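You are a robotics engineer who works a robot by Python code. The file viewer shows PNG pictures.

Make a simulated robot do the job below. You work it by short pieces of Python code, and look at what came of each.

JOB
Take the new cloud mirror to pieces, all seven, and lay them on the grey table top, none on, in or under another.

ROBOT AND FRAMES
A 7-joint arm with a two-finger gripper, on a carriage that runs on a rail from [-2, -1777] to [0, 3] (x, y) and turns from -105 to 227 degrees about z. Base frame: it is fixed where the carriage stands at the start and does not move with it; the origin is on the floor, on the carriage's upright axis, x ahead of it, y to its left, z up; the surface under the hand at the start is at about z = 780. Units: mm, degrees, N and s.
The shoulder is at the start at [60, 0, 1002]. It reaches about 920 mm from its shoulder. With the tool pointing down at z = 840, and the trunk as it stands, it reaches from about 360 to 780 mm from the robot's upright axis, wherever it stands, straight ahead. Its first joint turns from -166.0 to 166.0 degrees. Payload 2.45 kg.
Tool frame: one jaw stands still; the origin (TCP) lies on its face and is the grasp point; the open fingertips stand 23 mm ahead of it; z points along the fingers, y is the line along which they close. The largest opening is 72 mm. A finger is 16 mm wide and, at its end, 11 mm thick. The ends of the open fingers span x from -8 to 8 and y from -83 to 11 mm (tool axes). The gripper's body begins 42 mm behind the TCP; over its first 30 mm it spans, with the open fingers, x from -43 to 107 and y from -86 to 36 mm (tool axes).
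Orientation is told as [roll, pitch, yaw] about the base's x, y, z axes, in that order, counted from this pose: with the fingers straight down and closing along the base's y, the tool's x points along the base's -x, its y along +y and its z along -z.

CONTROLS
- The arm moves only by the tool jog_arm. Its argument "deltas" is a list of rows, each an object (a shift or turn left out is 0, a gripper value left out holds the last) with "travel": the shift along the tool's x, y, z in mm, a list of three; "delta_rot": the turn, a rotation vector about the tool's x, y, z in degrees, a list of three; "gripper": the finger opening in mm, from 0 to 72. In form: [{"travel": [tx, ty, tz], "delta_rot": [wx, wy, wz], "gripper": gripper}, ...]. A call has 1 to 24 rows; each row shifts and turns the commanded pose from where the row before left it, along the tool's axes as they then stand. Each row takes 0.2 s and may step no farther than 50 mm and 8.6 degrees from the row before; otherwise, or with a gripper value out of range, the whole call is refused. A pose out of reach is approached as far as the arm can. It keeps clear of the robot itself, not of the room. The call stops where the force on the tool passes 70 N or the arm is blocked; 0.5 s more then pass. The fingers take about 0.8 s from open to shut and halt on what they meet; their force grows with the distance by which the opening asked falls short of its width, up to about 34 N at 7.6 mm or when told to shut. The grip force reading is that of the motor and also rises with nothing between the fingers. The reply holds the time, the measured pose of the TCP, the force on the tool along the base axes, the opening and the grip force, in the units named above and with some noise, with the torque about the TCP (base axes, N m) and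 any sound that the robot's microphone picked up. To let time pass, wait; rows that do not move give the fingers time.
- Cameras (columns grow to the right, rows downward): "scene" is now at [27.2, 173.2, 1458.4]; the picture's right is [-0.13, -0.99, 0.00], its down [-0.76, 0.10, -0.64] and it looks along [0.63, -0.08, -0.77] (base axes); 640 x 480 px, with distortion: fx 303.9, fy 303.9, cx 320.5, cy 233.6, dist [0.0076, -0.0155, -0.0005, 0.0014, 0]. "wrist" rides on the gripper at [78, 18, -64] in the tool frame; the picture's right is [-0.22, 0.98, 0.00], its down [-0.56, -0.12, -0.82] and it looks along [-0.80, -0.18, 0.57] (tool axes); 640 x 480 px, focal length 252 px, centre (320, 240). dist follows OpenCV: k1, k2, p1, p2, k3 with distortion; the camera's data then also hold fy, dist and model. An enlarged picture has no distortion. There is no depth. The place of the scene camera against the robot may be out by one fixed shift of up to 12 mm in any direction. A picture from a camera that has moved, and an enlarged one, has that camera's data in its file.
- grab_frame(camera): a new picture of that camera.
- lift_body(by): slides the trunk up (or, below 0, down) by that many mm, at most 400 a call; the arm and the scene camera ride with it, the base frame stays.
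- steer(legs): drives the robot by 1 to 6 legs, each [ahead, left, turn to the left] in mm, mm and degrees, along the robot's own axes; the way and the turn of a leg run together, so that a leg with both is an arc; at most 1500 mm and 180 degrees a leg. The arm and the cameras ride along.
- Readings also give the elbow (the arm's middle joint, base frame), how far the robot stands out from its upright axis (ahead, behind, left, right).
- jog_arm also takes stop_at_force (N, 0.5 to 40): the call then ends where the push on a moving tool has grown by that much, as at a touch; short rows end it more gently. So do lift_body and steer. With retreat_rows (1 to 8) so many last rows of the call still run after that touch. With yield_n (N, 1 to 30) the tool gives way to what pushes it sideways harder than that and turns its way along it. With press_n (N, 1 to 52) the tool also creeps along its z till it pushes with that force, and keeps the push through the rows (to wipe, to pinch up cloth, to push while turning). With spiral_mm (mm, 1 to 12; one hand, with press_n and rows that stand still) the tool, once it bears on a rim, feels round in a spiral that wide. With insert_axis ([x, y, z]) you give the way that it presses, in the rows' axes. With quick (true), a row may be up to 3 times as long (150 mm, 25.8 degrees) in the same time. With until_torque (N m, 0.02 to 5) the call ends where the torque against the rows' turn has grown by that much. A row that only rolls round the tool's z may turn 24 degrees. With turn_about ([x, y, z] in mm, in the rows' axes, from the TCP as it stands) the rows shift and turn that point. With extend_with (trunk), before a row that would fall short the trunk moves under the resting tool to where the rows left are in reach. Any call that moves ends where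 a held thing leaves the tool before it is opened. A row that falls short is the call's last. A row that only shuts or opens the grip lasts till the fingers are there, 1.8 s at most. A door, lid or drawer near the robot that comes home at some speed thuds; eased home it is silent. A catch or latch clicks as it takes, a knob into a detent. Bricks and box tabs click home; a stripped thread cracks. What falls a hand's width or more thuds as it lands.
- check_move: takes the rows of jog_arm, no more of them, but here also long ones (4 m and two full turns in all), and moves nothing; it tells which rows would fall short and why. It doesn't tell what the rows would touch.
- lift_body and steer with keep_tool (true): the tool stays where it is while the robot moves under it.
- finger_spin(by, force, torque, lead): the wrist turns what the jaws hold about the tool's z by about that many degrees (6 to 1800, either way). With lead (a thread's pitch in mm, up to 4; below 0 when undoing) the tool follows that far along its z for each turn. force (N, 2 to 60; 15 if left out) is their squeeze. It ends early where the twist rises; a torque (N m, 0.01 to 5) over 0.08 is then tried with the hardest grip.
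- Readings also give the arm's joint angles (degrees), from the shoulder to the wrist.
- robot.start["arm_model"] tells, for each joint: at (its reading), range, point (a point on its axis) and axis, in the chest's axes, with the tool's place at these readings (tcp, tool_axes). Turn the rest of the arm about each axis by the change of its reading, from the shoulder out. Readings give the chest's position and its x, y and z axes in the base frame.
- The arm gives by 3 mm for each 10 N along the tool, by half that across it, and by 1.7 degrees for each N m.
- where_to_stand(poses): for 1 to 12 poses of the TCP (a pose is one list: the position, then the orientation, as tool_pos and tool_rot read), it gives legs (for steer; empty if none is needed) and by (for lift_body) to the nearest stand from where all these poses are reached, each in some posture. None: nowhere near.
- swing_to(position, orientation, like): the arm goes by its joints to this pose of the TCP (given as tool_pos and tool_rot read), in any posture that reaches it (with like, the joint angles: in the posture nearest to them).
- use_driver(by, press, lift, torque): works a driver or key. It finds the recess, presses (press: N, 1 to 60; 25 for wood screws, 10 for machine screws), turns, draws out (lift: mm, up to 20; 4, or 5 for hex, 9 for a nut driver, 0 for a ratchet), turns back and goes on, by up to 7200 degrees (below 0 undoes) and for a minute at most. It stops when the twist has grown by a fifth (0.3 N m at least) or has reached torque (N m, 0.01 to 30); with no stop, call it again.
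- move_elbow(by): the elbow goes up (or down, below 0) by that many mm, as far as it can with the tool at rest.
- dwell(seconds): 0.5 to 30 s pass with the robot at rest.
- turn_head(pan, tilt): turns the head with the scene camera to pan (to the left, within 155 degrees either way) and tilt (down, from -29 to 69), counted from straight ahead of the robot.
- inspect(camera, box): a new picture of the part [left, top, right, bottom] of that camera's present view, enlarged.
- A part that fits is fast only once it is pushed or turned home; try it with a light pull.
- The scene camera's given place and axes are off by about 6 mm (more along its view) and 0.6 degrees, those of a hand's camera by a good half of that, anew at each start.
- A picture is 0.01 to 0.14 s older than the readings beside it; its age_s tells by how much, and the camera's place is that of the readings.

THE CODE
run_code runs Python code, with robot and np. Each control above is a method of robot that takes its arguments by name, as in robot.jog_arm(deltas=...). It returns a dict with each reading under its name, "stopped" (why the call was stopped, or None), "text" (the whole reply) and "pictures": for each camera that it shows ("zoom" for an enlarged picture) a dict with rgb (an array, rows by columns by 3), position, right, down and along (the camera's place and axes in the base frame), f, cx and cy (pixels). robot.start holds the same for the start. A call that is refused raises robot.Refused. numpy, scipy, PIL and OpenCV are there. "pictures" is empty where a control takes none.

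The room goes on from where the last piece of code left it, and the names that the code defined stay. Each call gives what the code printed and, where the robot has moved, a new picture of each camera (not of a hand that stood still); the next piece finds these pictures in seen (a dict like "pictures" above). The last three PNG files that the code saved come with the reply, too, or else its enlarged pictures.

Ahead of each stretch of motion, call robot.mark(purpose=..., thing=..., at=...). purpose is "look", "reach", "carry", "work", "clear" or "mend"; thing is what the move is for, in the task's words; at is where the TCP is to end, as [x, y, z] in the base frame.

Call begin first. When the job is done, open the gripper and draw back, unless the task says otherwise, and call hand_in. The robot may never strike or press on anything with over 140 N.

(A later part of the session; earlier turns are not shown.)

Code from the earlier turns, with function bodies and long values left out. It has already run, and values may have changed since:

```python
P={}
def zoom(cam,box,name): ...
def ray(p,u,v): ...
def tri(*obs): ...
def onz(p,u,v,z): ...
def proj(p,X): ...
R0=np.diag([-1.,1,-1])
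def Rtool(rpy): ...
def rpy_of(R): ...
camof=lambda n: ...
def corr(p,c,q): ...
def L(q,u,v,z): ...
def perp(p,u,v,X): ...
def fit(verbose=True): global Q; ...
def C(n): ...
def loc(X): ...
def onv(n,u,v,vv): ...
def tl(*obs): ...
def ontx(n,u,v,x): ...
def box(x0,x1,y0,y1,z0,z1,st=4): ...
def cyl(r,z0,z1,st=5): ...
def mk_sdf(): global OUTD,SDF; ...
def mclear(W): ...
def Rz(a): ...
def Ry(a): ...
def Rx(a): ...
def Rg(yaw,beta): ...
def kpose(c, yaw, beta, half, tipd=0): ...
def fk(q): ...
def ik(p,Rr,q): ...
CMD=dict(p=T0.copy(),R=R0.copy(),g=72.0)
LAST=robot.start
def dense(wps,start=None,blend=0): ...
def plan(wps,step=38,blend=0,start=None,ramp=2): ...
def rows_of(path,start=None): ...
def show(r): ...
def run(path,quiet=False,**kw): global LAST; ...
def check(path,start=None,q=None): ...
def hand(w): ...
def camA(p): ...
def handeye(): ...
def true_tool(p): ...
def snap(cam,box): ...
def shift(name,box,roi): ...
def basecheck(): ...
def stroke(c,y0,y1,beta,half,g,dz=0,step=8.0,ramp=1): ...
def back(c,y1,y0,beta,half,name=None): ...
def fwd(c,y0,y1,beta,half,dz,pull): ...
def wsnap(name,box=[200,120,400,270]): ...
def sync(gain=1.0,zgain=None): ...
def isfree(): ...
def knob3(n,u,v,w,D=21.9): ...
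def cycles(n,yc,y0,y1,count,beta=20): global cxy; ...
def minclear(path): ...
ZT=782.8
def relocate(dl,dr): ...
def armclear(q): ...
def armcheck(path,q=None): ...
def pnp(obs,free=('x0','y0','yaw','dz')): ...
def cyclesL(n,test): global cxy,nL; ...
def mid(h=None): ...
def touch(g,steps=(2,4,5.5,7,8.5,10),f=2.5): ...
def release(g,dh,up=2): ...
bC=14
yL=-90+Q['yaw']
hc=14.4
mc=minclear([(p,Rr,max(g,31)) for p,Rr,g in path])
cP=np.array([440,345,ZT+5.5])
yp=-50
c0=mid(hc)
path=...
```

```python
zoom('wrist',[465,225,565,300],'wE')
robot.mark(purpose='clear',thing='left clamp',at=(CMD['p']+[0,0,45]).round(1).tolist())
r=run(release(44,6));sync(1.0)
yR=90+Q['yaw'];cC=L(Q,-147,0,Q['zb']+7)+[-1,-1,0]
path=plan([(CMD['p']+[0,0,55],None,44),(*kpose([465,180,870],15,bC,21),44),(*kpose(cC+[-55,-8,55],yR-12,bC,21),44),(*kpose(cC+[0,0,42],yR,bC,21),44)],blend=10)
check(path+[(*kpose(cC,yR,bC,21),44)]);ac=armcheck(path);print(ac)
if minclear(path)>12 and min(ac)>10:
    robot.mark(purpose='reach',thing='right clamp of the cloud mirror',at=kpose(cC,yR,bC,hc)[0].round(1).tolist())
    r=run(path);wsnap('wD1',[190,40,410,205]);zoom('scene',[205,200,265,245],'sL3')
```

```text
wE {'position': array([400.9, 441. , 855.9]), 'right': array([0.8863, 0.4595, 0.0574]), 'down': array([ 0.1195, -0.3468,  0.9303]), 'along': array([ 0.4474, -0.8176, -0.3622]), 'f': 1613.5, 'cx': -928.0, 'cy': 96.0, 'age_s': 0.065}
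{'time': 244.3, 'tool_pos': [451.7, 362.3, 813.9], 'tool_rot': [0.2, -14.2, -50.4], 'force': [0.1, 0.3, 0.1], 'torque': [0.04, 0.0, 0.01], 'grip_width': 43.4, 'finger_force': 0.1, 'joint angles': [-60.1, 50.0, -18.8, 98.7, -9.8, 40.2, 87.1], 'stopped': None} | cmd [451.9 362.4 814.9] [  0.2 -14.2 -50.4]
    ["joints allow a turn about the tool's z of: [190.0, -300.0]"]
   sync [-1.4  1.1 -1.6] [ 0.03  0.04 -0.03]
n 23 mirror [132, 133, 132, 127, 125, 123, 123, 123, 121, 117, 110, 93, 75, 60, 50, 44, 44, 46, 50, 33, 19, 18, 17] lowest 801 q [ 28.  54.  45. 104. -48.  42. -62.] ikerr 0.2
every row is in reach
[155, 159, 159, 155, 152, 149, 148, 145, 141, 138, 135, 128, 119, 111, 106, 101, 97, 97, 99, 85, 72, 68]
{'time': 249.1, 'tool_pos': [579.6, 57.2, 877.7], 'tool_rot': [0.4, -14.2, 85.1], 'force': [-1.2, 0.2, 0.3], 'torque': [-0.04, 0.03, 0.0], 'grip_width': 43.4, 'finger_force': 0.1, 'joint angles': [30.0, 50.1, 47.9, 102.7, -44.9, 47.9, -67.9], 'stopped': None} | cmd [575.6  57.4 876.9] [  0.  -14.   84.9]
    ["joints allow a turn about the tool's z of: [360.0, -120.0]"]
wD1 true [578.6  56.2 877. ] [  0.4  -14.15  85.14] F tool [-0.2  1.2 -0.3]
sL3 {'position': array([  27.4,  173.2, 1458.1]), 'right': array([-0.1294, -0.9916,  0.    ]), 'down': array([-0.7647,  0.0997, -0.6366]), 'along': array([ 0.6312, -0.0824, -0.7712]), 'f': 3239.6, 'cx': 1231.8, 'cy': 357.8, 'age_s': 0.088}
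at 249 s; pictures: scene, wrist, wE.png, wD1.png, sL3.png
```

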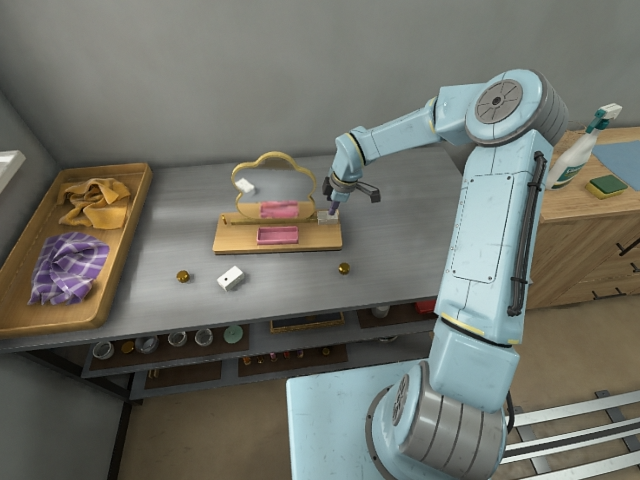

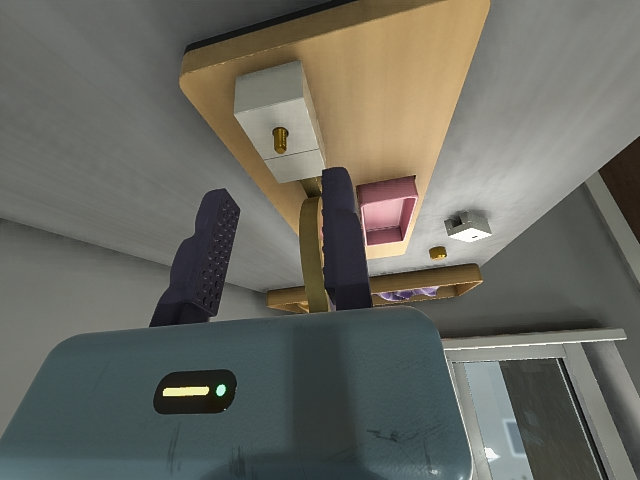

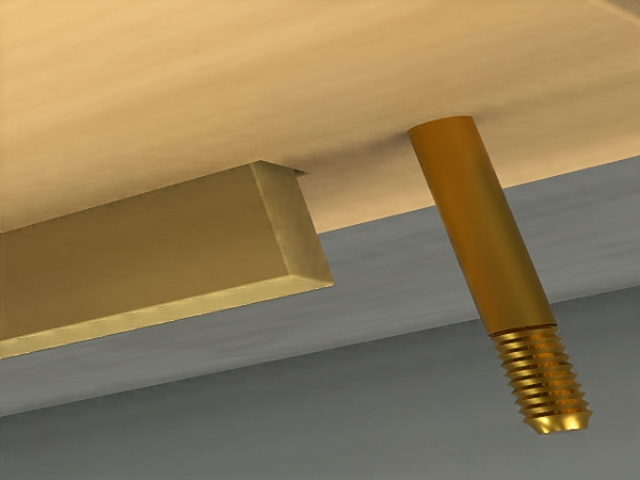

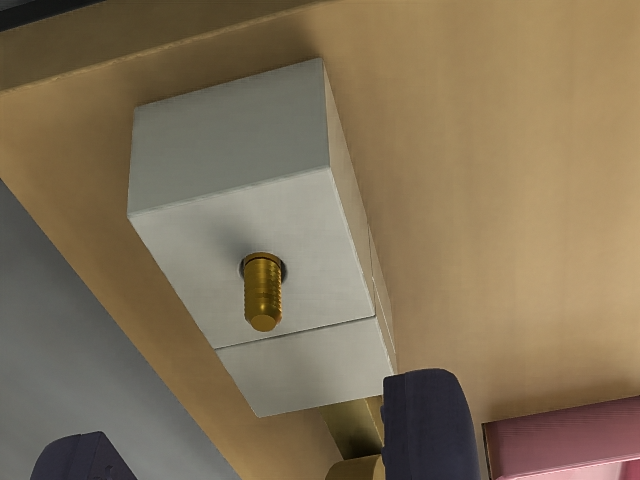

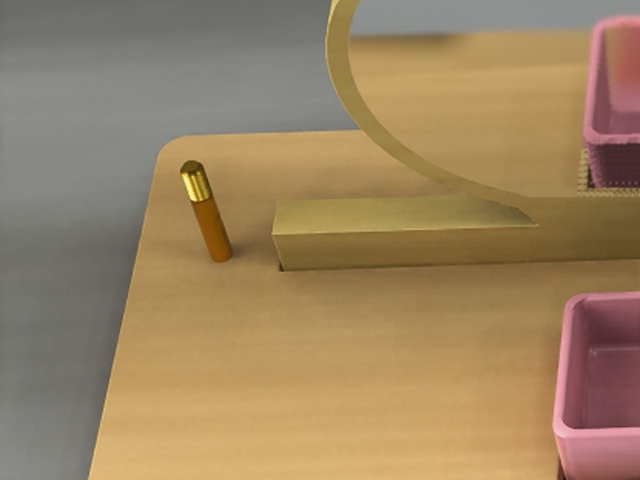

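```python
qq=pnp([('-a,-w,zb','wD1',322,57),('-a,w,zb','wD1',134,107),('-a,-w,zt','wD1',330,166),('-a,w,zt','wD1',127,216),('-b,-w,zt','wD1',376,315),('-b,w,zt','wD1',214,349),('-c,w,zt','wD1',256,418)])
sync(1.0)
Q.update(x0=qq['x0'],y0=qq['y0']+1.0,yaw=qq['yaw']);yR=90+Q['yaw']
cC=L(Q,-147,0,Q['zb']+7.5)
path=plan([(*kpose(cC,yR,bC,20.5),44)],step=22)+[(*kpose(cC,yR,bC,16.5),36),(*kpose(cC,yR,bC,hc),32),(*kpose(cC,yR,bC,hc),24)]
check(path);mc=minclear([(p,Rr,max(g,31)) for p,Rr,g in path]);print(mc,[round(minclear([(path[-1][0]+[0,0,d],path[-1][1],31)])) for d in (10,20,30,43)])
if mc>8:
    r=run(path);wsnap('wD2',[190,100,410,265])
```

```text
{'x0': np.float64(608.85), 'y0': np.float64(203.63), 'yaw': np.float64(-5.34), 'dz': np.float64(-0.51)} 0.21 L [622.9 354.2   0. ] R [594.8  53.    0. ]
   sync [ 3.2 -1.2  0.1] [0.25 0.32 0.33]
n 7 mirror [16, 20, 15, 15, 12, 10, 10] lowest 811 q [ 28.  53.  44. 103. -47.  42. -64.] ikerr 0.1
every row is in reach
10.186265262597452 [11, 17, 19, 16]
{'time': 251.1, 'tool_pos': [582.2, 54.6, 835.4], 'tool_rot': [-0.2, -13.8, 84.6], 'force': [4.8, -0.4, 0.4], 'torque': [-0.02, 0.0, 0.03], 'grip_width': 30.8, 'finger_force': 32.3, 'joint angles': [28.6, 53.7, 45.0, 103.5, -48.2, 42.3, -63.0], 'stopped': None} | cmd [580.3  54.1 835.4] [  0.  -14.   84.7]
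    ["joints allow a turn about the tool's z of: [360.0, -120.0]"]
wD2 true [580.6  55.  834.9] [ -0.35 -13.91  84.7 ] F tool [-0.1 -4.8 -0.4]
at 251 s; pictures: scene, wrist, wD2.png
```

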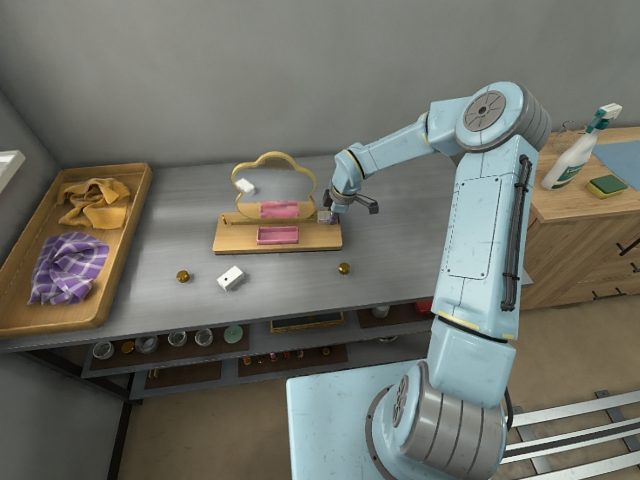

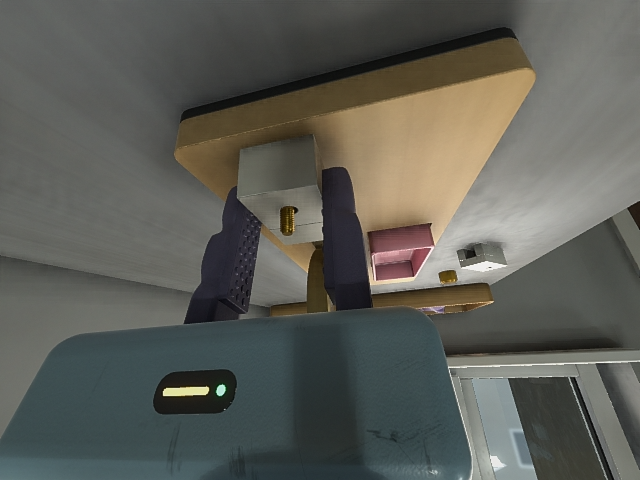

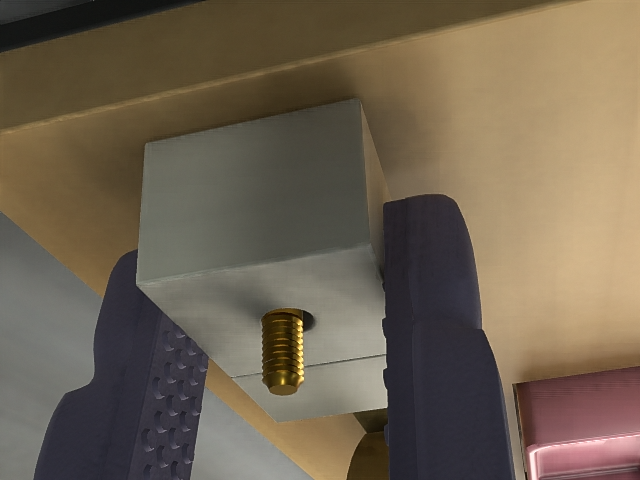

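```python
cP=np.array([440,118,ZT+7.5]);yp=40
robot.mark(purpose='carry',thing='right clamp',at=kpose(cP,yp,bC,hc)[0].round(1).tolist())
r=run([(CMD['p']+[1.4,0,d],CMD['R'],24) for d in (2,7,15,24,34,44)],stop_at_force=9)
wsnap('wD3',[190,40,410,205])
if not r['stopped'] and np.linalg.norm(r['force'])<3:
    c0=mid(hc)
    path=plan([(*kpose(c0+[-18,-12,10],yR,bC,hc),24),(*kpose([530,55,868],yR-12,bC,hc),24),(*kpose(cP+[8,-5,65],yp+3,bC,hc),24),(*kpose(cP+[0,0,35],yp,bC,hc),24),(*kpose(cP+[0,0,6],yp,bC,hc),24)],blend=7)
    check(path)
    if minclear(path)>9:
        r=run(path);r=touch(24);wsnap('wD4',[200,60,420,225])
        zoom('scene',[205,140,345,245],'sM2')
```

```text
{'time': 253.4, 'tool_pos': [581.9, 54.5, 879.4], 'tool_rot': [-0.1, -13.8, 84.6], 'force': [0.6, -0.7, -0.9], 'torque': [-0.03, 0.03, -0.01], 'grip_width': 30.8, 'finger_force': 32.1, 'joint angles': [30.4, 50.0, 48.3, 102.5, -45.9, 48.0, -66.8], 'stopped': None} | cmd [581.7  54.1 879.4] [  0.  -14.   84.7]
    ["joints allow a turn about the tool's z of: [360.0, -120.0]"]
wD3 true [581.8  54.7 879.9] [ -0.18 -13.92  84.58] F tool [ 0.8 -0.7  0.7]
n 10 mirror [21, 30, 46, 52, 57, 69, 87, 106, 105, 105] lowest 794 q [-13.  35.   5. 137. -28.  -7.   8.] ikerr 0.0
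every row is in reach
{'time': 255.9, 'tool_pos': [427.6, 125.4, 817.9], 'tool_rot': [-0.5, -13.9, 40.2], 'force': [-0.1, -0.1, -0.1], 'torque': [-0.03, -0.02, 0.0], 'grip_width': 30.8, 'finger_force': 32.0, 'joint angles': [-13.1, 35.4, 4.1, 136.9, -26.4, -6.8, 6.2], 'stopped': None} | cmd [426.5 125.5 818.6] [  0. -14.  40.]
    ["joints allow a turn about the tool's z of: [270.0, -330.0]"]
{'time': 257.3, 'tool_pos': [428.3, 127.0, 813.1], 'tool_rot': [-0.3, -14.0, 40.2], 'force': [-0.6, -0.1, 0.3], 'torque': [0.0, 0.03, 0.01], 'grip_width': 30.8, 'finger_force': 32.1, 'joint angles': [-13.7, 36.1, 3.5, 136.9, -26.0, -7.6, 6.2], 'stopped': "stopped in row 4: the force on the tool changed by as much as was asked; the commanded pose now lies on the row's line, as far along as the tool got"} | cmd [428.3 127.  813.1] [ -0.3 -14.   40.2]
    ["joints allow a turn about the tool's z of: [270.0, -330.0]", "stopped in row 4: the force on the tool changed by as much as was asked; the commanded pose now lies on the row's line, as far along as the tool got"]
wD4 true [426.8 127.  813.6] [ -0.42 -13.93  40.21] F tool [ 0.4  0.3 -0.4]
sM2 {'position': array([  27.2,  173.2, 1457.8]), 'right': array([-0.1294, -0.9916,  0.    ]), 'down': array([-0.7647,  0.0998, -0.6367]), 'along': array([ 0.6313, -0.0824, -0.7711]), 'f': 1389.0, 'cx': 528.1, 'cy': 427.4, 'age_s': 0.067}
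at 257 s; pictures: scene, wrist, wD3.png, wD4.png, sM2.png
```

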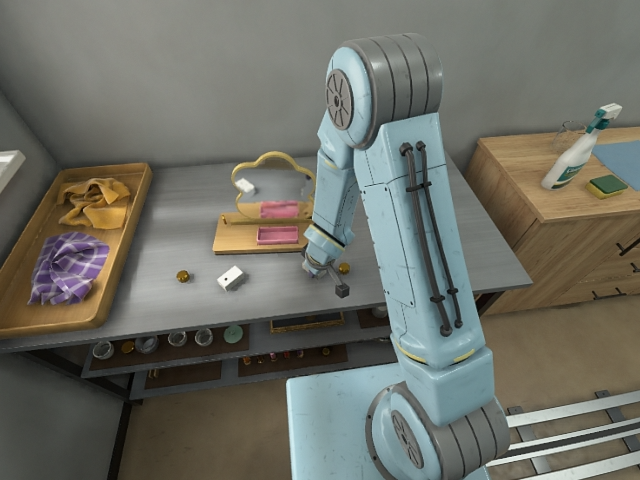

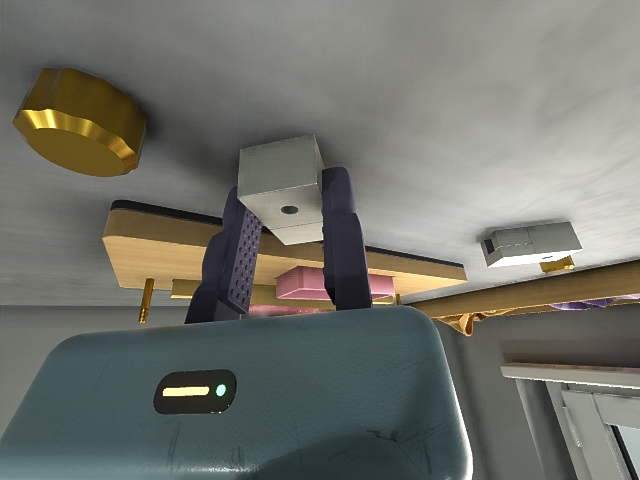

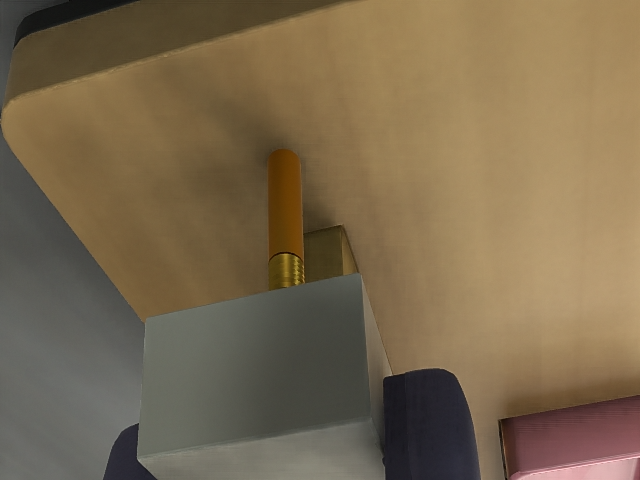

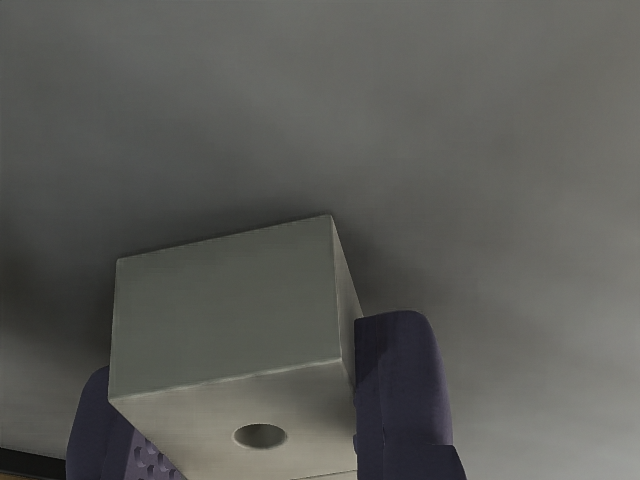

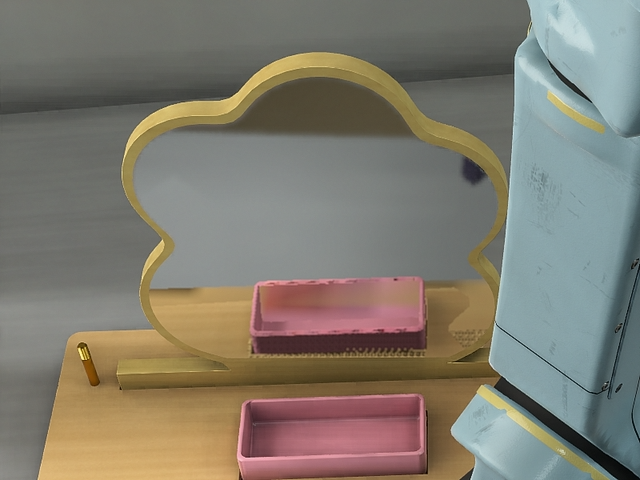

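```python
Q.update(x0=610.0,y0=207.0,yaw=-5.35)
print('top',onv('sM2',318,67,-6),onv('sM2',318,52,6),'foot end',onv('sM2',117,374,-6))
yM=-90+Q['yaw'];cM=L(Q,-9,0,1040-38)
rel=release(44,6);st=dict(p=rel[-1][0],R=rel[-1][1],g=44)
def mk(st): return plan([(st['p']+[0,0,60],None,44),(*kpose([470,165,1040],-35,4,19),40),(*kpose(cM+[-75,0,85],-72,0,18),36),(*kpose(cM+[0,0,68],yM,0,18),36)],blend=14,start=st)
path=mk(st)
check(rel+path);ac=armcheck(path);print(ac)
if minclear(path)>18 and min(ac)>10:
    robot.mark(purpose='clear',thing='right clamp',at=(CMD['p']+[0,0,45]).round(1).tolist())
    r=run(rel);sync(1.0);path=mk(CMD)
    robot.mark(purpose='reach',thing='cloud mirror pane',at=kpose(cM,yM,0,5)[0].round(1).tolist())
    r=run(path);wsnap('wM1',[180,0,460,210]);zoom('scene',[205,100,365,220],'sM3')
```

```text
top [ -14.5   -6.  1038.5] [ -14.     6.  1038.7] foot end [134.1  -6.  816.2]
n 24 mirror [105, 107, 107, 109, 107, 110, 113, 114, 111, 108, 102, 97, 96, 99, 103, 90, 78, 69, 62, 55, 41, 35, 31, 31] lowest 789 q [-22.  37.  -6.  65. -24.  94.  84.] ikerr 0.2
every row is in reach
[147, 151, 156, 153, 151, 151, 152, 154, 157, 162, 169, 178, 183, 184, 186, 189, 193, 195, 188, 181, 178, 176]
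{'time': 258.1, 'tool_pos': [423.7, 131.9, 815.8], 'tool_rot': [-0.4, -14.0, 40.2], 'force': [0.5, -0.3, -0.7], 'torque': [0.0, 0.01, -0.03], 'grip_width': 43.8, 'finger_force': 0.1, 'joint angles': [-14.9, 35.6, 3.2, 137.4, -25.3, -7.8, 6.5], 'stopped': None} | cmd [424.4 131.6 815.1] [ -0.3 -14.   40.2]
    ["joints allow a turn about the tool's z of: [270.0, -330.0]"]
   sync [-3.1  0.8 -0.2] [-0.15 -0.09  0.07]
{'time': 263.1, 'tool_pos': [627.7, 192.4, 1096.2], 'tool_rot': [-0.2, 0.3, -95.6], 'force': [0.1, 0.7, 0.0], 'torque': [-0.03, 0.01, -0.03], 'grip_width': 35.6, 'finger_force': 0.0, 'joint angles': [-22.4, 37.2, -7.3, 64.2, -23.6, 94.5, 82.8], 'stopped': None} | cmd [ 627.1  196.4 1093. ] [  0.    0.  -95.3]
    ["joints allow a turn about the tool's z of: [170.0, -270.0]"]
wM1 true [ 628.   193.1 1093.7] [ -0.22   0.29 -95.58] F tool [0.7 0.  0. ]
sM3 {'position': array([  27.1,  173.3, 1457.9]), 'right': array([-0.1294, -0.9916,  0.0001]), 'down': array([-0.7646,  0.0997, -0.6367]), 'along': array([ 0.6314, -0.0824, -0.7711]), 'f': 1214.4, 'cx': 462.1, 'cy': 533.9, 'age_s': 0.069}
at 263 s; pictures: scene, wrist, wM1.png, sM3.png
```

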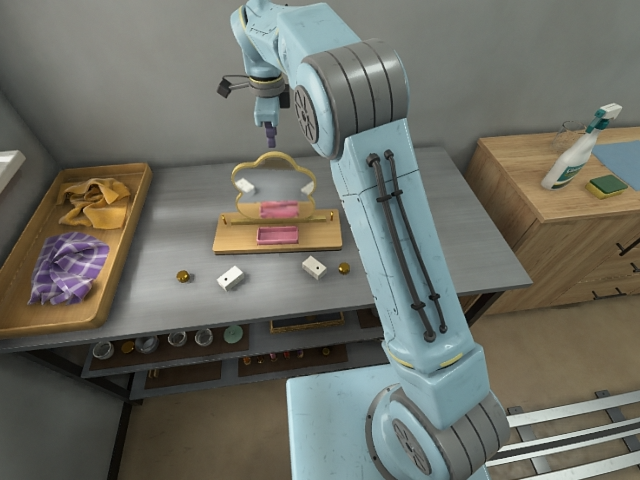

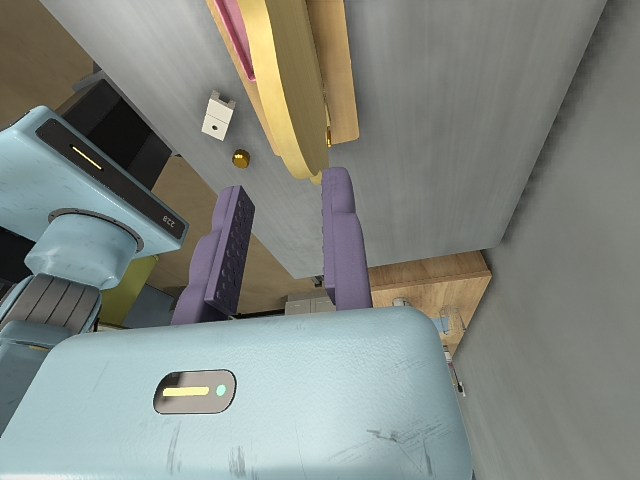

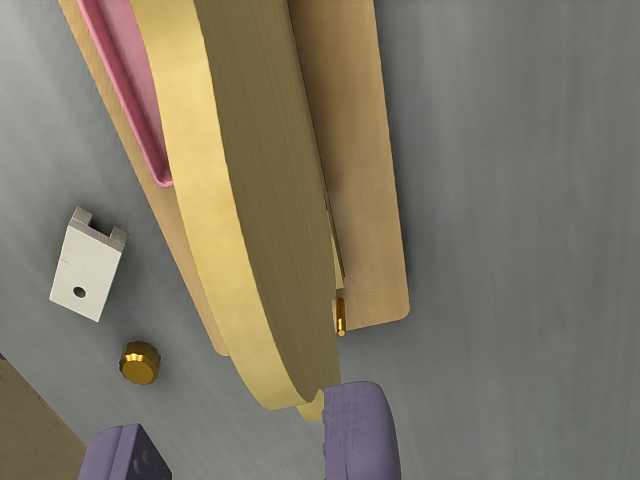

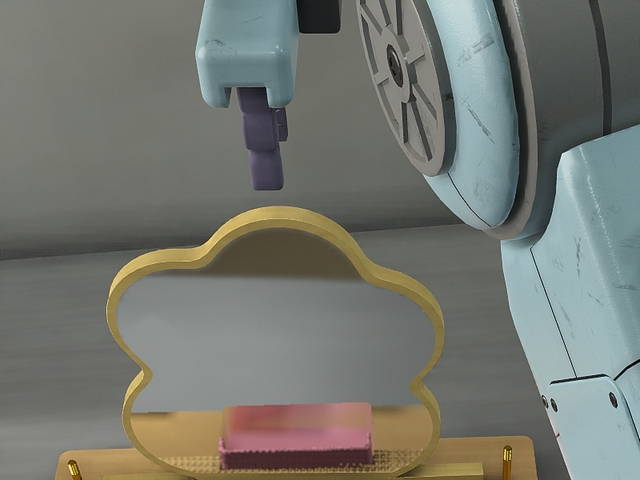

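```python
def hit(n,u,v):
    o,d=ray(C(n),u,v)
    for t in np.arange(40,400,.25):
        l=loc(o+d*t)
        if SDF[int(round(l[2]-Q['zb']+200)),int(round(l[0]+400))]<=0: return l
for a,b in [((131,0),(195,0)),((157,100),(215,100)),((177,200),(233,200)),((209,300),(260,300))]: print(hit('wM1',*a),hit('wM1',*b))
print('stud R',loc(onz(C('wM1'),340,300,Q['zb'])), 'tcp',loc(true_tool(P['wM1'])[0]))
print('table corner',onz(C('wAll'),206,262,783),onz(C('sAll'),443,146,783),onz(C('sAll'),532,283,783))
```

```text
[  44.8   -3.7 1013.8] [  42.1    7.8 1013.9]
[  30.8   -4.5 1019. ] [  28.9    7.4 1021.9]
[  17.4   -4.4 1032. ] [  15.4    7.2 1033.8]
[  -0.6   -3.8 1039.7] [  -3.1    7.3 1040. ]
stud R [-148.1    3.1  805.5] tcp [ -12.2   19.2 1093.7]
table corner [ 921.9 -409.1  783. ] [ 927.6 -422.   783. ] [ 334.8 -416.9  783. ]
at 263 s; pictures: none, as the robot has not moved
```

```python
sync(1.0)
RM=Rg(yM,0);zM=1040-40+23
path=plan([(L(Q,-10,15,zM+25),RM,32),(L(Q,-10,12,zM),RM,26)],step=28,blend=4)+[(L(Q,-10,7.5,zM),RM,17),(L(Q,-10,6.0,zM),RM,13),(L(Q,-10,6.0,zM),RM,0)]
print(rows_of(path))
r=run(path);wsnap('wM2',[180,120,460,330])
```

```text
sync [ 0.9 -3.4  0.8] [ 0.36  0.17 -0.18]
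[{'travel': [0.35, -0.691, 7.872], 'delta_rot': [-0.0356, -0.0592, -0.0307]}, {'travel': [0.717, -1.391, 15.742], 'delta_rot': [-0.0712, -0.1184, -0.0614]}, {'travel': [1.003, -2.184, 23.607], 'delta_rot': [-0.0959, -0.1594, -0.0827], 'gripper': 31.5}, {'travel': [0.048, -1.856, 15.71], 'delta_rot': [-0.0044, -0.0074, -0.0038], 'gripper': 27.9}, {'travel': [-0.0, -0.942, 7.854], 'delta_rot': [0.0, 0.0, 0.0]}, {'travel': [0.0, -4.5, 0.0], 'delta_rot': [0.0, 0.0, 0.0], 'gripper': 17.0}, {'travel': [-0.0, -1.5, 0.0], 'delta_rot': [0.0, 0.0, 0.0], 'gripper': 13.0}, {'travel': [0.0, 0.0, 0.0], 'delta_rot': [0.0, 0.0, 0.0], 'gripper': 0.0}]
{'time': 265.2, 'tool_pos': [616.3, 195.1, 1022.0], 'tool_rot': [0.2, -0.1, -95.3], 'force': [-0.2, -0.1, -0.3], 'torque': [0.02, 0.04, 0.0], 'grip_width': 11.7, 'finger_force': 33.5, 'joint angles': [-22.4, 37.5, -5.1, 76.4, -19.1, 78.3, 90.1], 'stopped': None} | cmd [ 615.   196.5 1023. ] [  0.    0.  -95.3]
    ["joints allow a turn about the tool's z of: [170.0, -290.0]"]
wM2 true [ 614.6  195.3 1022.8] [  0.04  -0.17 -95.19] F tool [-0.1 -0.2  0.3]
at 265 s; pictures: scene, wrist, wM2.png
```

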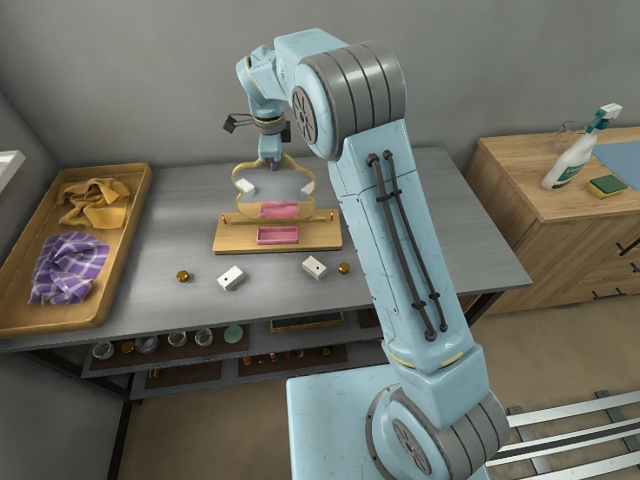

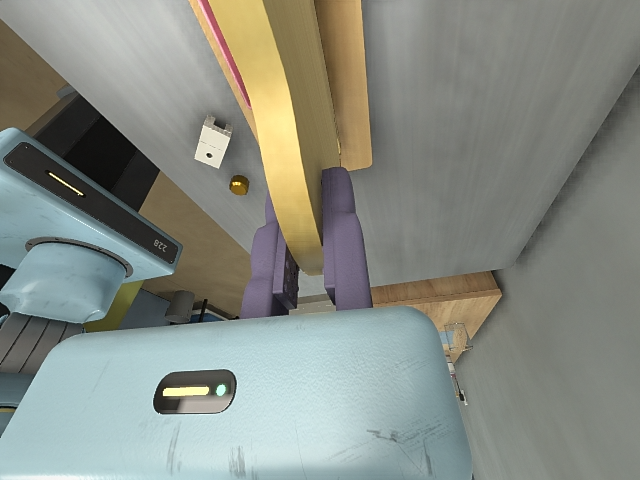

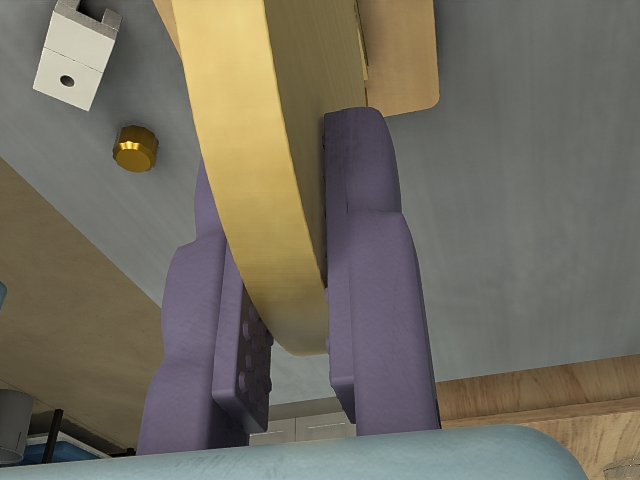

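```python
pM0,RM0=CMD['p'].copy(),CMD['R'].copy()
robot.mark(purpose='carry',thing='cloud mirror pane',at=[540,-115,865])
r=run([(CMD['p']+[0,0,d],CMD['R'],0) for d in (3,8,15,24)],stop_at_force=14)
if not r['stopped'] and r['force'][2]>-9:
    r=run(plan([(pM0+[0,0,72],None,0)],step=25))
wsnap('wM3',[180,120,460,330]);zoom('scene',[205,120,355,260],'sM4');zoom('scene',[210,180,350,240],'sM5');
```

```text
{'time': 266.6, 'tool_pos': [616.6, 196.8, 1048.8], 'tool_rot': [0.3, -0.2, -95.3], 'force': [-0.8, 0.5, -4.9], 'torque': [-0.02, -0.03, 0.04], 'grip_width': 11.7, 'finger_force': 33.7, 'joint angles': [-22.6, 36.6, -5.4, 73.5, -20.8, 83.0, 88.6], 'stopped': None} | cmd [ 615.   196.5 1047. ] [  0.    0.  -95.3]
    ["joints allow a turn about the tool's z of: [170.0, -280.0]"]
{'time': 267.9, 'tool_pos': [616.1, 195.6, 1096.6], 'tool_rot': [0.3, -0.2, -95.3], 'force': [-0.4, 0.0, -5.1], 'torque': [-0.09, -0.02, 0.03], 'grip_width': 11.7, 'finger_force': 33.9, 'joint angles': [-22.8, 35.2, -6.1, 67.4, -24.4, 92.5, 84.8], 'stopped': None} | cmd [ 615.   196.5 1095. ] [  0.    0.  -95.3]
    ["joints allow a turn about the tool's z of: [170.0, -280.0]"]
wM3 true [ 616.2  196.3 1095.9] [  0.14  -0.36 -95.26] F tool [-0.  -0.4  5.1]
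sM4 {'position': array([  27.5,  173.3, 1457.7]), 'right': array([-0.1294, -0.9916,  0.0001]), 'down': array([-0.7648,  0.0997, -0.6365]), 'along': array([ 0.6311, -0.0824, -0.7713]), 'f': 1041.8, 'cx': 459.1, 'cy': 389.2, 'age_s': 0.068}
sM5 {'position': array([  27.5,  173.3, 1457.7]), 'right': array([-0.1294, -0.9916,  0.0001]), 'down': array([-0.7648,  0.0997, -0.6365]), 'along': array([ 0.6311, -0.0824, -0.7713]), 'f': 1388.2, 'cx': 505.2, 'cy': 347.7, 'age_s': 0.068}
at 268 s; pictures: scene, wrist, wM3.png, sM4.png, sM5.png
```

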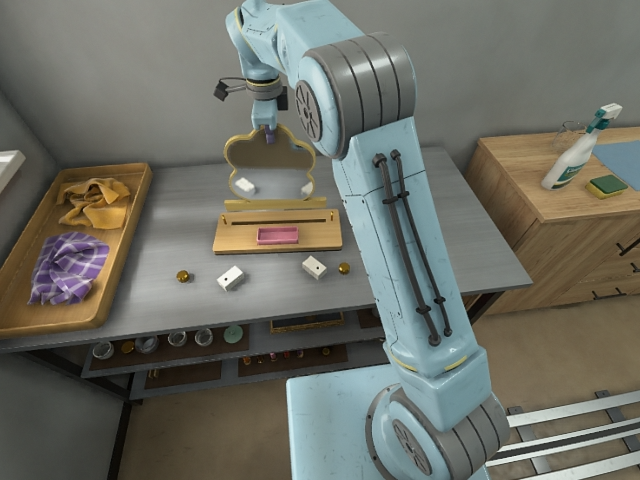

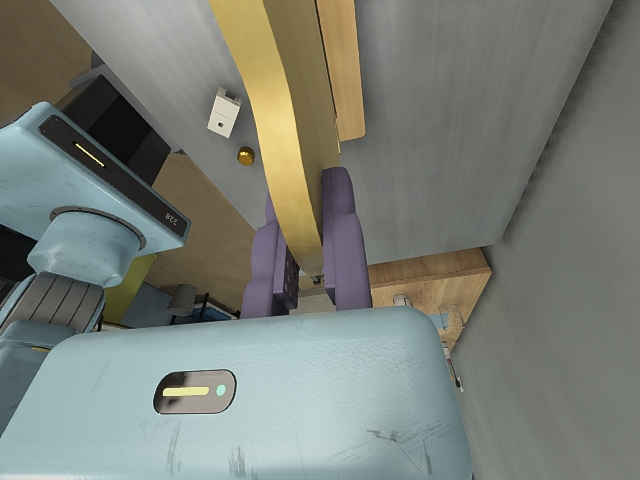

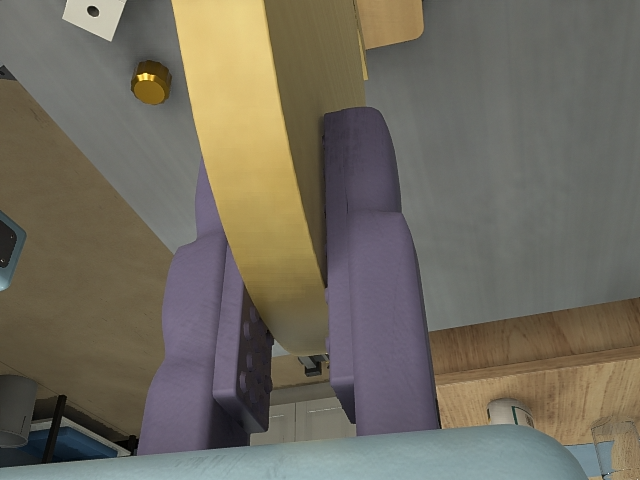

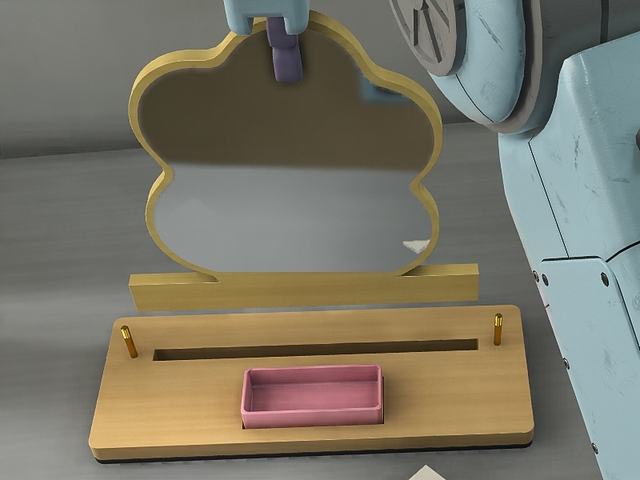

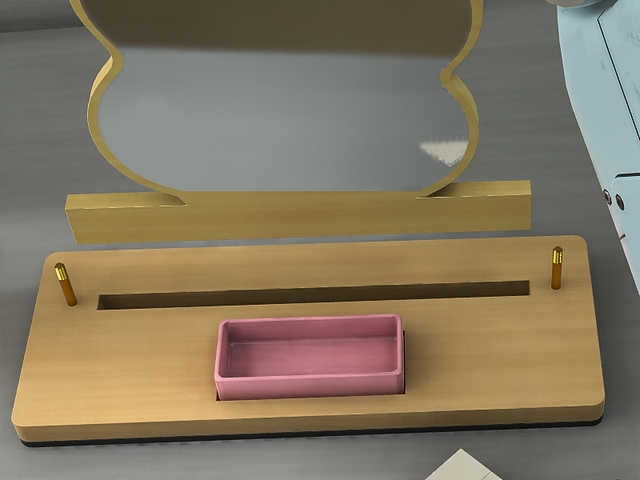

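```python
sync(1.0);CMD['p'][2]-=0.0
a,b=true_tool(P['wM3']);print('tcp',loc(a))
for uv in [(75,245),(531,229),(65,210),(532,195)]:
    l=onv('sM5',*uv,-4.5);print(l,(b.T@(L(Q,*l)-a)).round(1))
print('slot',loc(onz(C('sM5'),97,309,Q['zb'])),loc(onz(C('sM5'),529,294,Q['zb'])),loc(onz(C('sM5'),528,281,Q['zb'])))
LF=228.0
MP=np.vstack([np.c_[OUTD[:,0]+10,np.full(len(OUTD),y),1023-Q['zb']-OUTD[:,1]] for y in (0,-12)]+[box(-124,144,-12,0,LF-26,LF)])
def Rlay(yaw,th): return Rz(yaw)@Rx(-(90-th))@R0
def mpose(F,yaw,th):
    Rr=Rlay(yaw,th);return np.array(F,float)-Rr@np.array([0,0,LF]),Rr
def boxd(l,lo,hi): return np.linalg.norm(np.maximum(np.maximum(np.array(lo)-l,l-np.array(hi)),0),axis=1).min()
def envclear(W):
    a=np.radians(Q['yaw']);d=W[:,:2]-[Q['x0'],Q['y0']]
    l=np.c_[-d[:,0]*np.sin(a)+d[:,1]*np.cos(a),d[:,0]*np.cos(a)+d[:,1]*np.sin(a),W[:,2]]
    return round(min(boxd(l,[-174,-96,780],[174,44,806]),boxd(l,[-155,-4,780],[-147,4,842]),boxd(l,[147,-4,780],[155,4,842]),boxd(l,[-56,-82,780],[56,-32,824]),boxd(W,[418,28,780],[452,62,804]),boxd(W,[410,88,780],[482,158,807])))
FY=-345;FX=545;TH=22
wps=[(*mpose([606,110,880],-85,90),0),(*mpose([585,-60,872],-45,82),0),(*mpose([555,-220,835],-10,62),0),(*mpose([FX,FY+25,ZT+28],0,40),0),(*mpose([FX,FY,ZT+18],0,TH),0)]
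path=plan(wps,step=28,blend=20,ramp=3)
q=LAST['joint angles']
for p,Rr,g in path:
    q,e=ik(p,Rr,q);W=p+MP@Rr.T;Hh=p+hand(12)@Rr.T
    print(p.round(),rpy_of(Rr).round(),'mir',envclear(W),round(W[:,2].min()-ZT),'hand',envclear(Hh),round(Hh[:,2].min()-ZT),q.round(),round(e))
print(robot.check_move(deltas=rows_of(path[::2]+[path[-1]]))['text'])
```

```text
sync [ 1.2 -0.2  2.4] [-0.22 -0.08  0.04]
tcp [ -10.1    7.1 1095.9]
[136.3  -4.5 858.6] [147.9 -12.  236.3]
[-134.6   -4.5  860.7] [-123.   -12.4  235.9]
[135.1  -4.5 887.7] [146.5 -11.9 207.2]
[-134.7   -4.5  889. ] [-123.3  -12.3  207.6]
slot [134.6  -8.8 805.5] [-134.2   -7.5  805.5] [-134.2    3.5  805.5]
[ 615.  189. 1098.] [  0.  -0. -94.] mir 29 87 hand 252 292 [-22.  35.  -6.  68. -24.  92.  84.] 0
[ 614.  176. 1100.] [  0.  -0. -93.] mir 30 89 hand 253 294 [-21.  34.  -6.  70. -24.  92.  81.] 0
[ 611.  155. 1102.] [  0.  -0. -90.] mir 33 91 hand 253 297 [-19.  32.  -5.  72. -24.  91.  77.] 0
[ 608.  128. 1106.] [ -0.  -0. -87.] mir 36 95 hand 247 300 [-16.  31.  -5.  74. -24.  90.  72.] 0
[ 606.  101. 1107.] [ -1.  -0. -82.] mir 37 95 hand 244 301 [-13.  30.  -4.  75. -25.  90.  64.] 0
[ 606.   79. 1106.] [ -2.  -0. -77.] mir 36 94 hand 241 300 [-11.  30.  -3.  75. -26.  91.  57.] 0
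[ 606.   59. 1104.] [ -3.  -1. -71.] mir 35 92 hand 239 298 [ -8.  30.  -3.  76. -27.  92.  50.] 0
[ 607.   39. 1103.] [ -4.  -1. -66.] mir 34 91 hand 238 296 [ -6.  30.  -2.  75. -29.  93.  42.] 0
[ 607.   19. 1102.] [ -5.  -1. -60.] mir 40 90 hand 237 295 [ -4.  30.  -1.  75. -30.  94.  35.] 0
[ 607.   -1. 1100.] [ -6.  -1. -55.] mir 53 89 hand 238 293 [ -2.  31.  -1.  75. -32.  95.  28.] 0
[ 607.  -21. 1099.] [ -7.  -0. -49.] mir 66 89 hand 241 292 [  0.  31.  -0.  75. -34.  95.  21.] 0
[ 606.  -38. 1095.] [ -9.  -0. -44.] mir 65 86 hand 242 287 [  2.  31.   0.  75. -36.  95.  16.] 0
[ 602.  -50. 1087.] [-11.  -1. -39.] mir 64 79 hand 239 280 [  2.  31.   0.  77. -38.  94.  12.] 0
[ 597.  -61. 1079.] [-14.  -1. -34.] mir 76 72 hand 236 271 [  2.  31.   0.  79. -40.  92.   9.] 0
[ 592.  -72. 1070.] [-17.  -2. -29.] mir 100 66 hand 235 262 [  2.  31.  -0.  81. -43.  89.   6.] 0
[ 588.  -82. 1062.] [-20.  -2. -25.] mir 129 61 hand 234 254 [  2.  30.  -0.  84. -45.  87.   4.] 0
[ 583.  -93. 1054.] [-22.  -1. -20.] mir 158 57 hand 235 245 [  2.  30.  -0.  87. -47.  84.   2.] 0
[ 578. -104. 1045.] [-25.  -1. -15.] mir 187 54 hand 236 236 [  3.  30.  -1.  89. -50.  80.   1.] 0
[ 573. -114. 1033.] [-29.  -0. -11.] mir 214 50 hand 237 225 [  2.  30.  -1.  93. -53.  76.   1.] 0
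[ 567. -122. 1017.] [-33.  -0.  -8.] mir 230 43 hand 227 209 [  0.  30.  -3.  97. -57.  72.   5.] 0
[ 560. -129.  999.] [-38.  -0.  -5.] mir 236 36 hand 212 191 [ -2.  31.  -5. 101. -62.  69.  11.] 0
[ 554. -136.  981.] [-43.  -0.  -3.] mir 235 31 hand 198 174 [ -4.  33.  -7. 105. -68.  66.  17.] 0
[ 548. -142.  962.] [-49.  -0.  -1.] mir 226 28 hand 182 155 [ -7.  35. -10. 108. -74.  64.  24.] 0
[ 545. -142.  941.] [-54.  -0.  -0.] mir 214 24 hand 152 136 [-10.  38. -12. 110. -80.  64.  31.] 0
[ 545. -139.  919.] [-60.  -0.  -0.] mir 200 21 hand 120 115 [-13.  43. -15. 110. -85.  66.  37.] 0
[ 545. -136.  903.] [-64.  -0.  -0.] mir 189 19 hand 96 100 [-15.  46. -16. 110. -87.  68.  41.] 0
[ 545. -135.  892.] [-67.   0.   0.] mir 181 18 hand 79 90 [-16.  49. -17. 110. -89.  70.  43.] 0
[ 545. -134.  886.] [-68.   0.   0.] mir 177 18 hand 70 84 [-17.  50. -17. 110. -89.  70.  44.] 0
every row is in reach
at 268 s; pictures: scene, wrist
```

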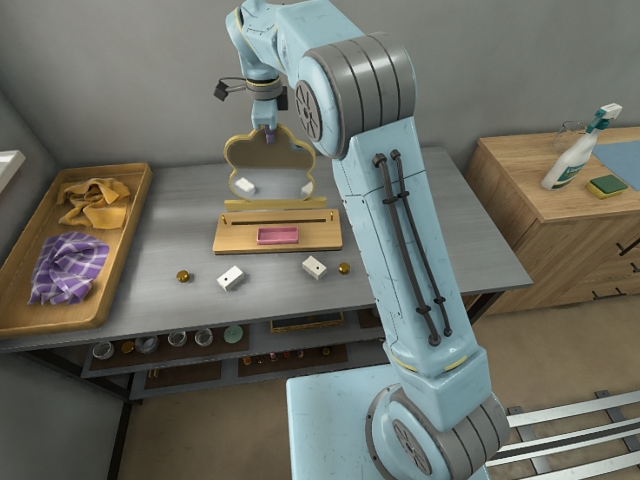

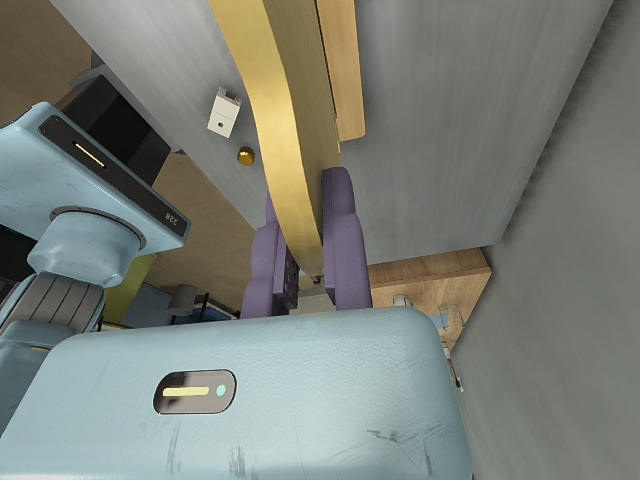

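```python
LF=236.0;FY=-350;FX=550
MP=np.vstack([np.c_[OUTD[:,0]+10,np.full(len(OUTD),y),1023-Q['zb']-OUTD[:,1]] for y in (0,-12)]+[box(-124,148,-12,0,LF-29,LF)])
wps=[(*mpose([606,110,876],-85,90),0),(*mpose([585,-60,870],-45,82),0),(*mpose([558,-220,835],-10,62),0),(*mpose([FX,FY+25,ZT+32],0,40),0),(*mpose([FX,FY,ZT+22],0,TH),0)]
path=plan(wps,step=34,blend=20,ramp=3)
print(len(path),min(envclear(p+MP@Rr.T) for p,Rr,g in path),min(envclear(p+hand(12)@Rr.T) for p,Rr,g in path))
robot.mark(purpose='carry',thing='cloud mirror pane',at=mpose([FX,FY,ZT],0,TH)[0].round(1).tolist())
r=run(path)
wsnap('wM4',[180,120,460,330])
```

```text
24 22 74
{'time': 273.1, 'tool_pos': [549.5, -130.8, 887.9], 'tool_rot': [-67.6, -0.3, -0.2], 'force': [0.0, 0.1, -4.9], 'torque': [0.55, -0.03, 0.02], 'grip_width': 11.7, 'finger_force': 33.6, 'joint angles': [-16.6, 49.7, -16.8, 108.5, -88.9, 70.9, 42.6], 'stopped': None} | cmd [ 550.  -131.2  893.2] [-68.   0.   0.]
    ["joints allow a turn about the tool's z of: [130.0, -210.0]"]
wM4 true [ 550.2 -130.5  890.9] [-67.6   -0.3   -0.13] F tool [0.  4.6 1.7]
at 273 s; pictures: scene, wrist, wM4.png
```

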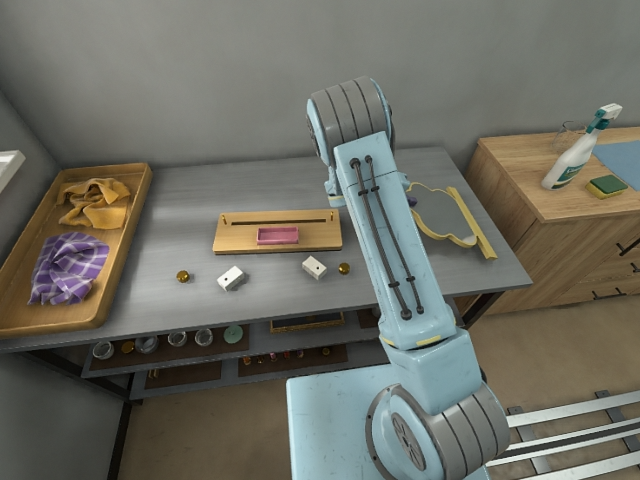

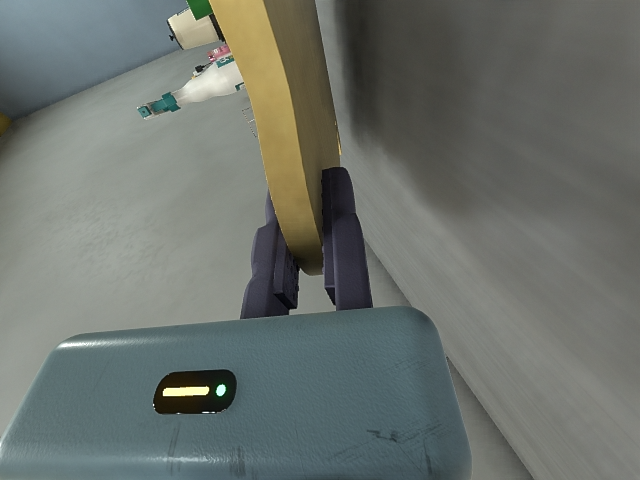

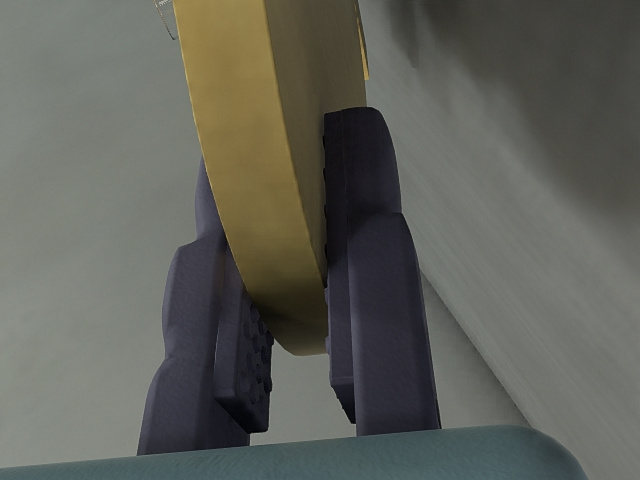

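```python
r=touch(0,steps=(5,10,13,15.5,17.5,19.5,21,22.5,24),f=2.0)
wsnap('wM5',[180,120,460,330]);zoom('scene',[385,165,535,277],'sM6');
```

```text
{'time': 275.8, 'tool_pos': [551.2, -130.2, 865.3], 'tool_rot': [-68.3, -0.1, -0.2], 'force': [0.3, -0.4, -3.7], 'torque': [0.31, -0.07, -0.02], 'grip_width': 11.7, 'finger_force': 33.6, 'joint angles': [-16.6, 53.0, -16.8, 107.8, -89.5, 70.7, 45.3], 'stopped': "stopped in row 9: the force on the tool changed by as much as was asked; the commanded pose now lies on the row's line, as far along as the tool got"} | cmd [ 551.2 -130.2  865.3] [-68.3  -0.1  -0.2]
    ["joints allow a turn about the tool's z of: [230.0, -210.0]", "stopped in row 9: the force on the tool changed by as much as was asked; the commanded pose now lies on the row's line, as far along as the tool got"]
wM5 true [ 549.2 -130.8  865.9] [-68.47  -0.11  -0.19] F tool [-0.3  3.3  1.7]
sM6 {'position': array([  27.4,  173.1, 1458. ]), 'right': array([-0.1294, -0.9916, -0.0001]), 'down': array([-0.7648,  0.0999, -0.6365]), 'along': array([ 0.6312, -0.0823, -0.7712]), 'f': 1300.3, 'cx': -275.5, 'cy': 293.6, 'age_s': 0.07}
at 276 s; pictures: scene, wrist, wM5.png, sM6.png
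```

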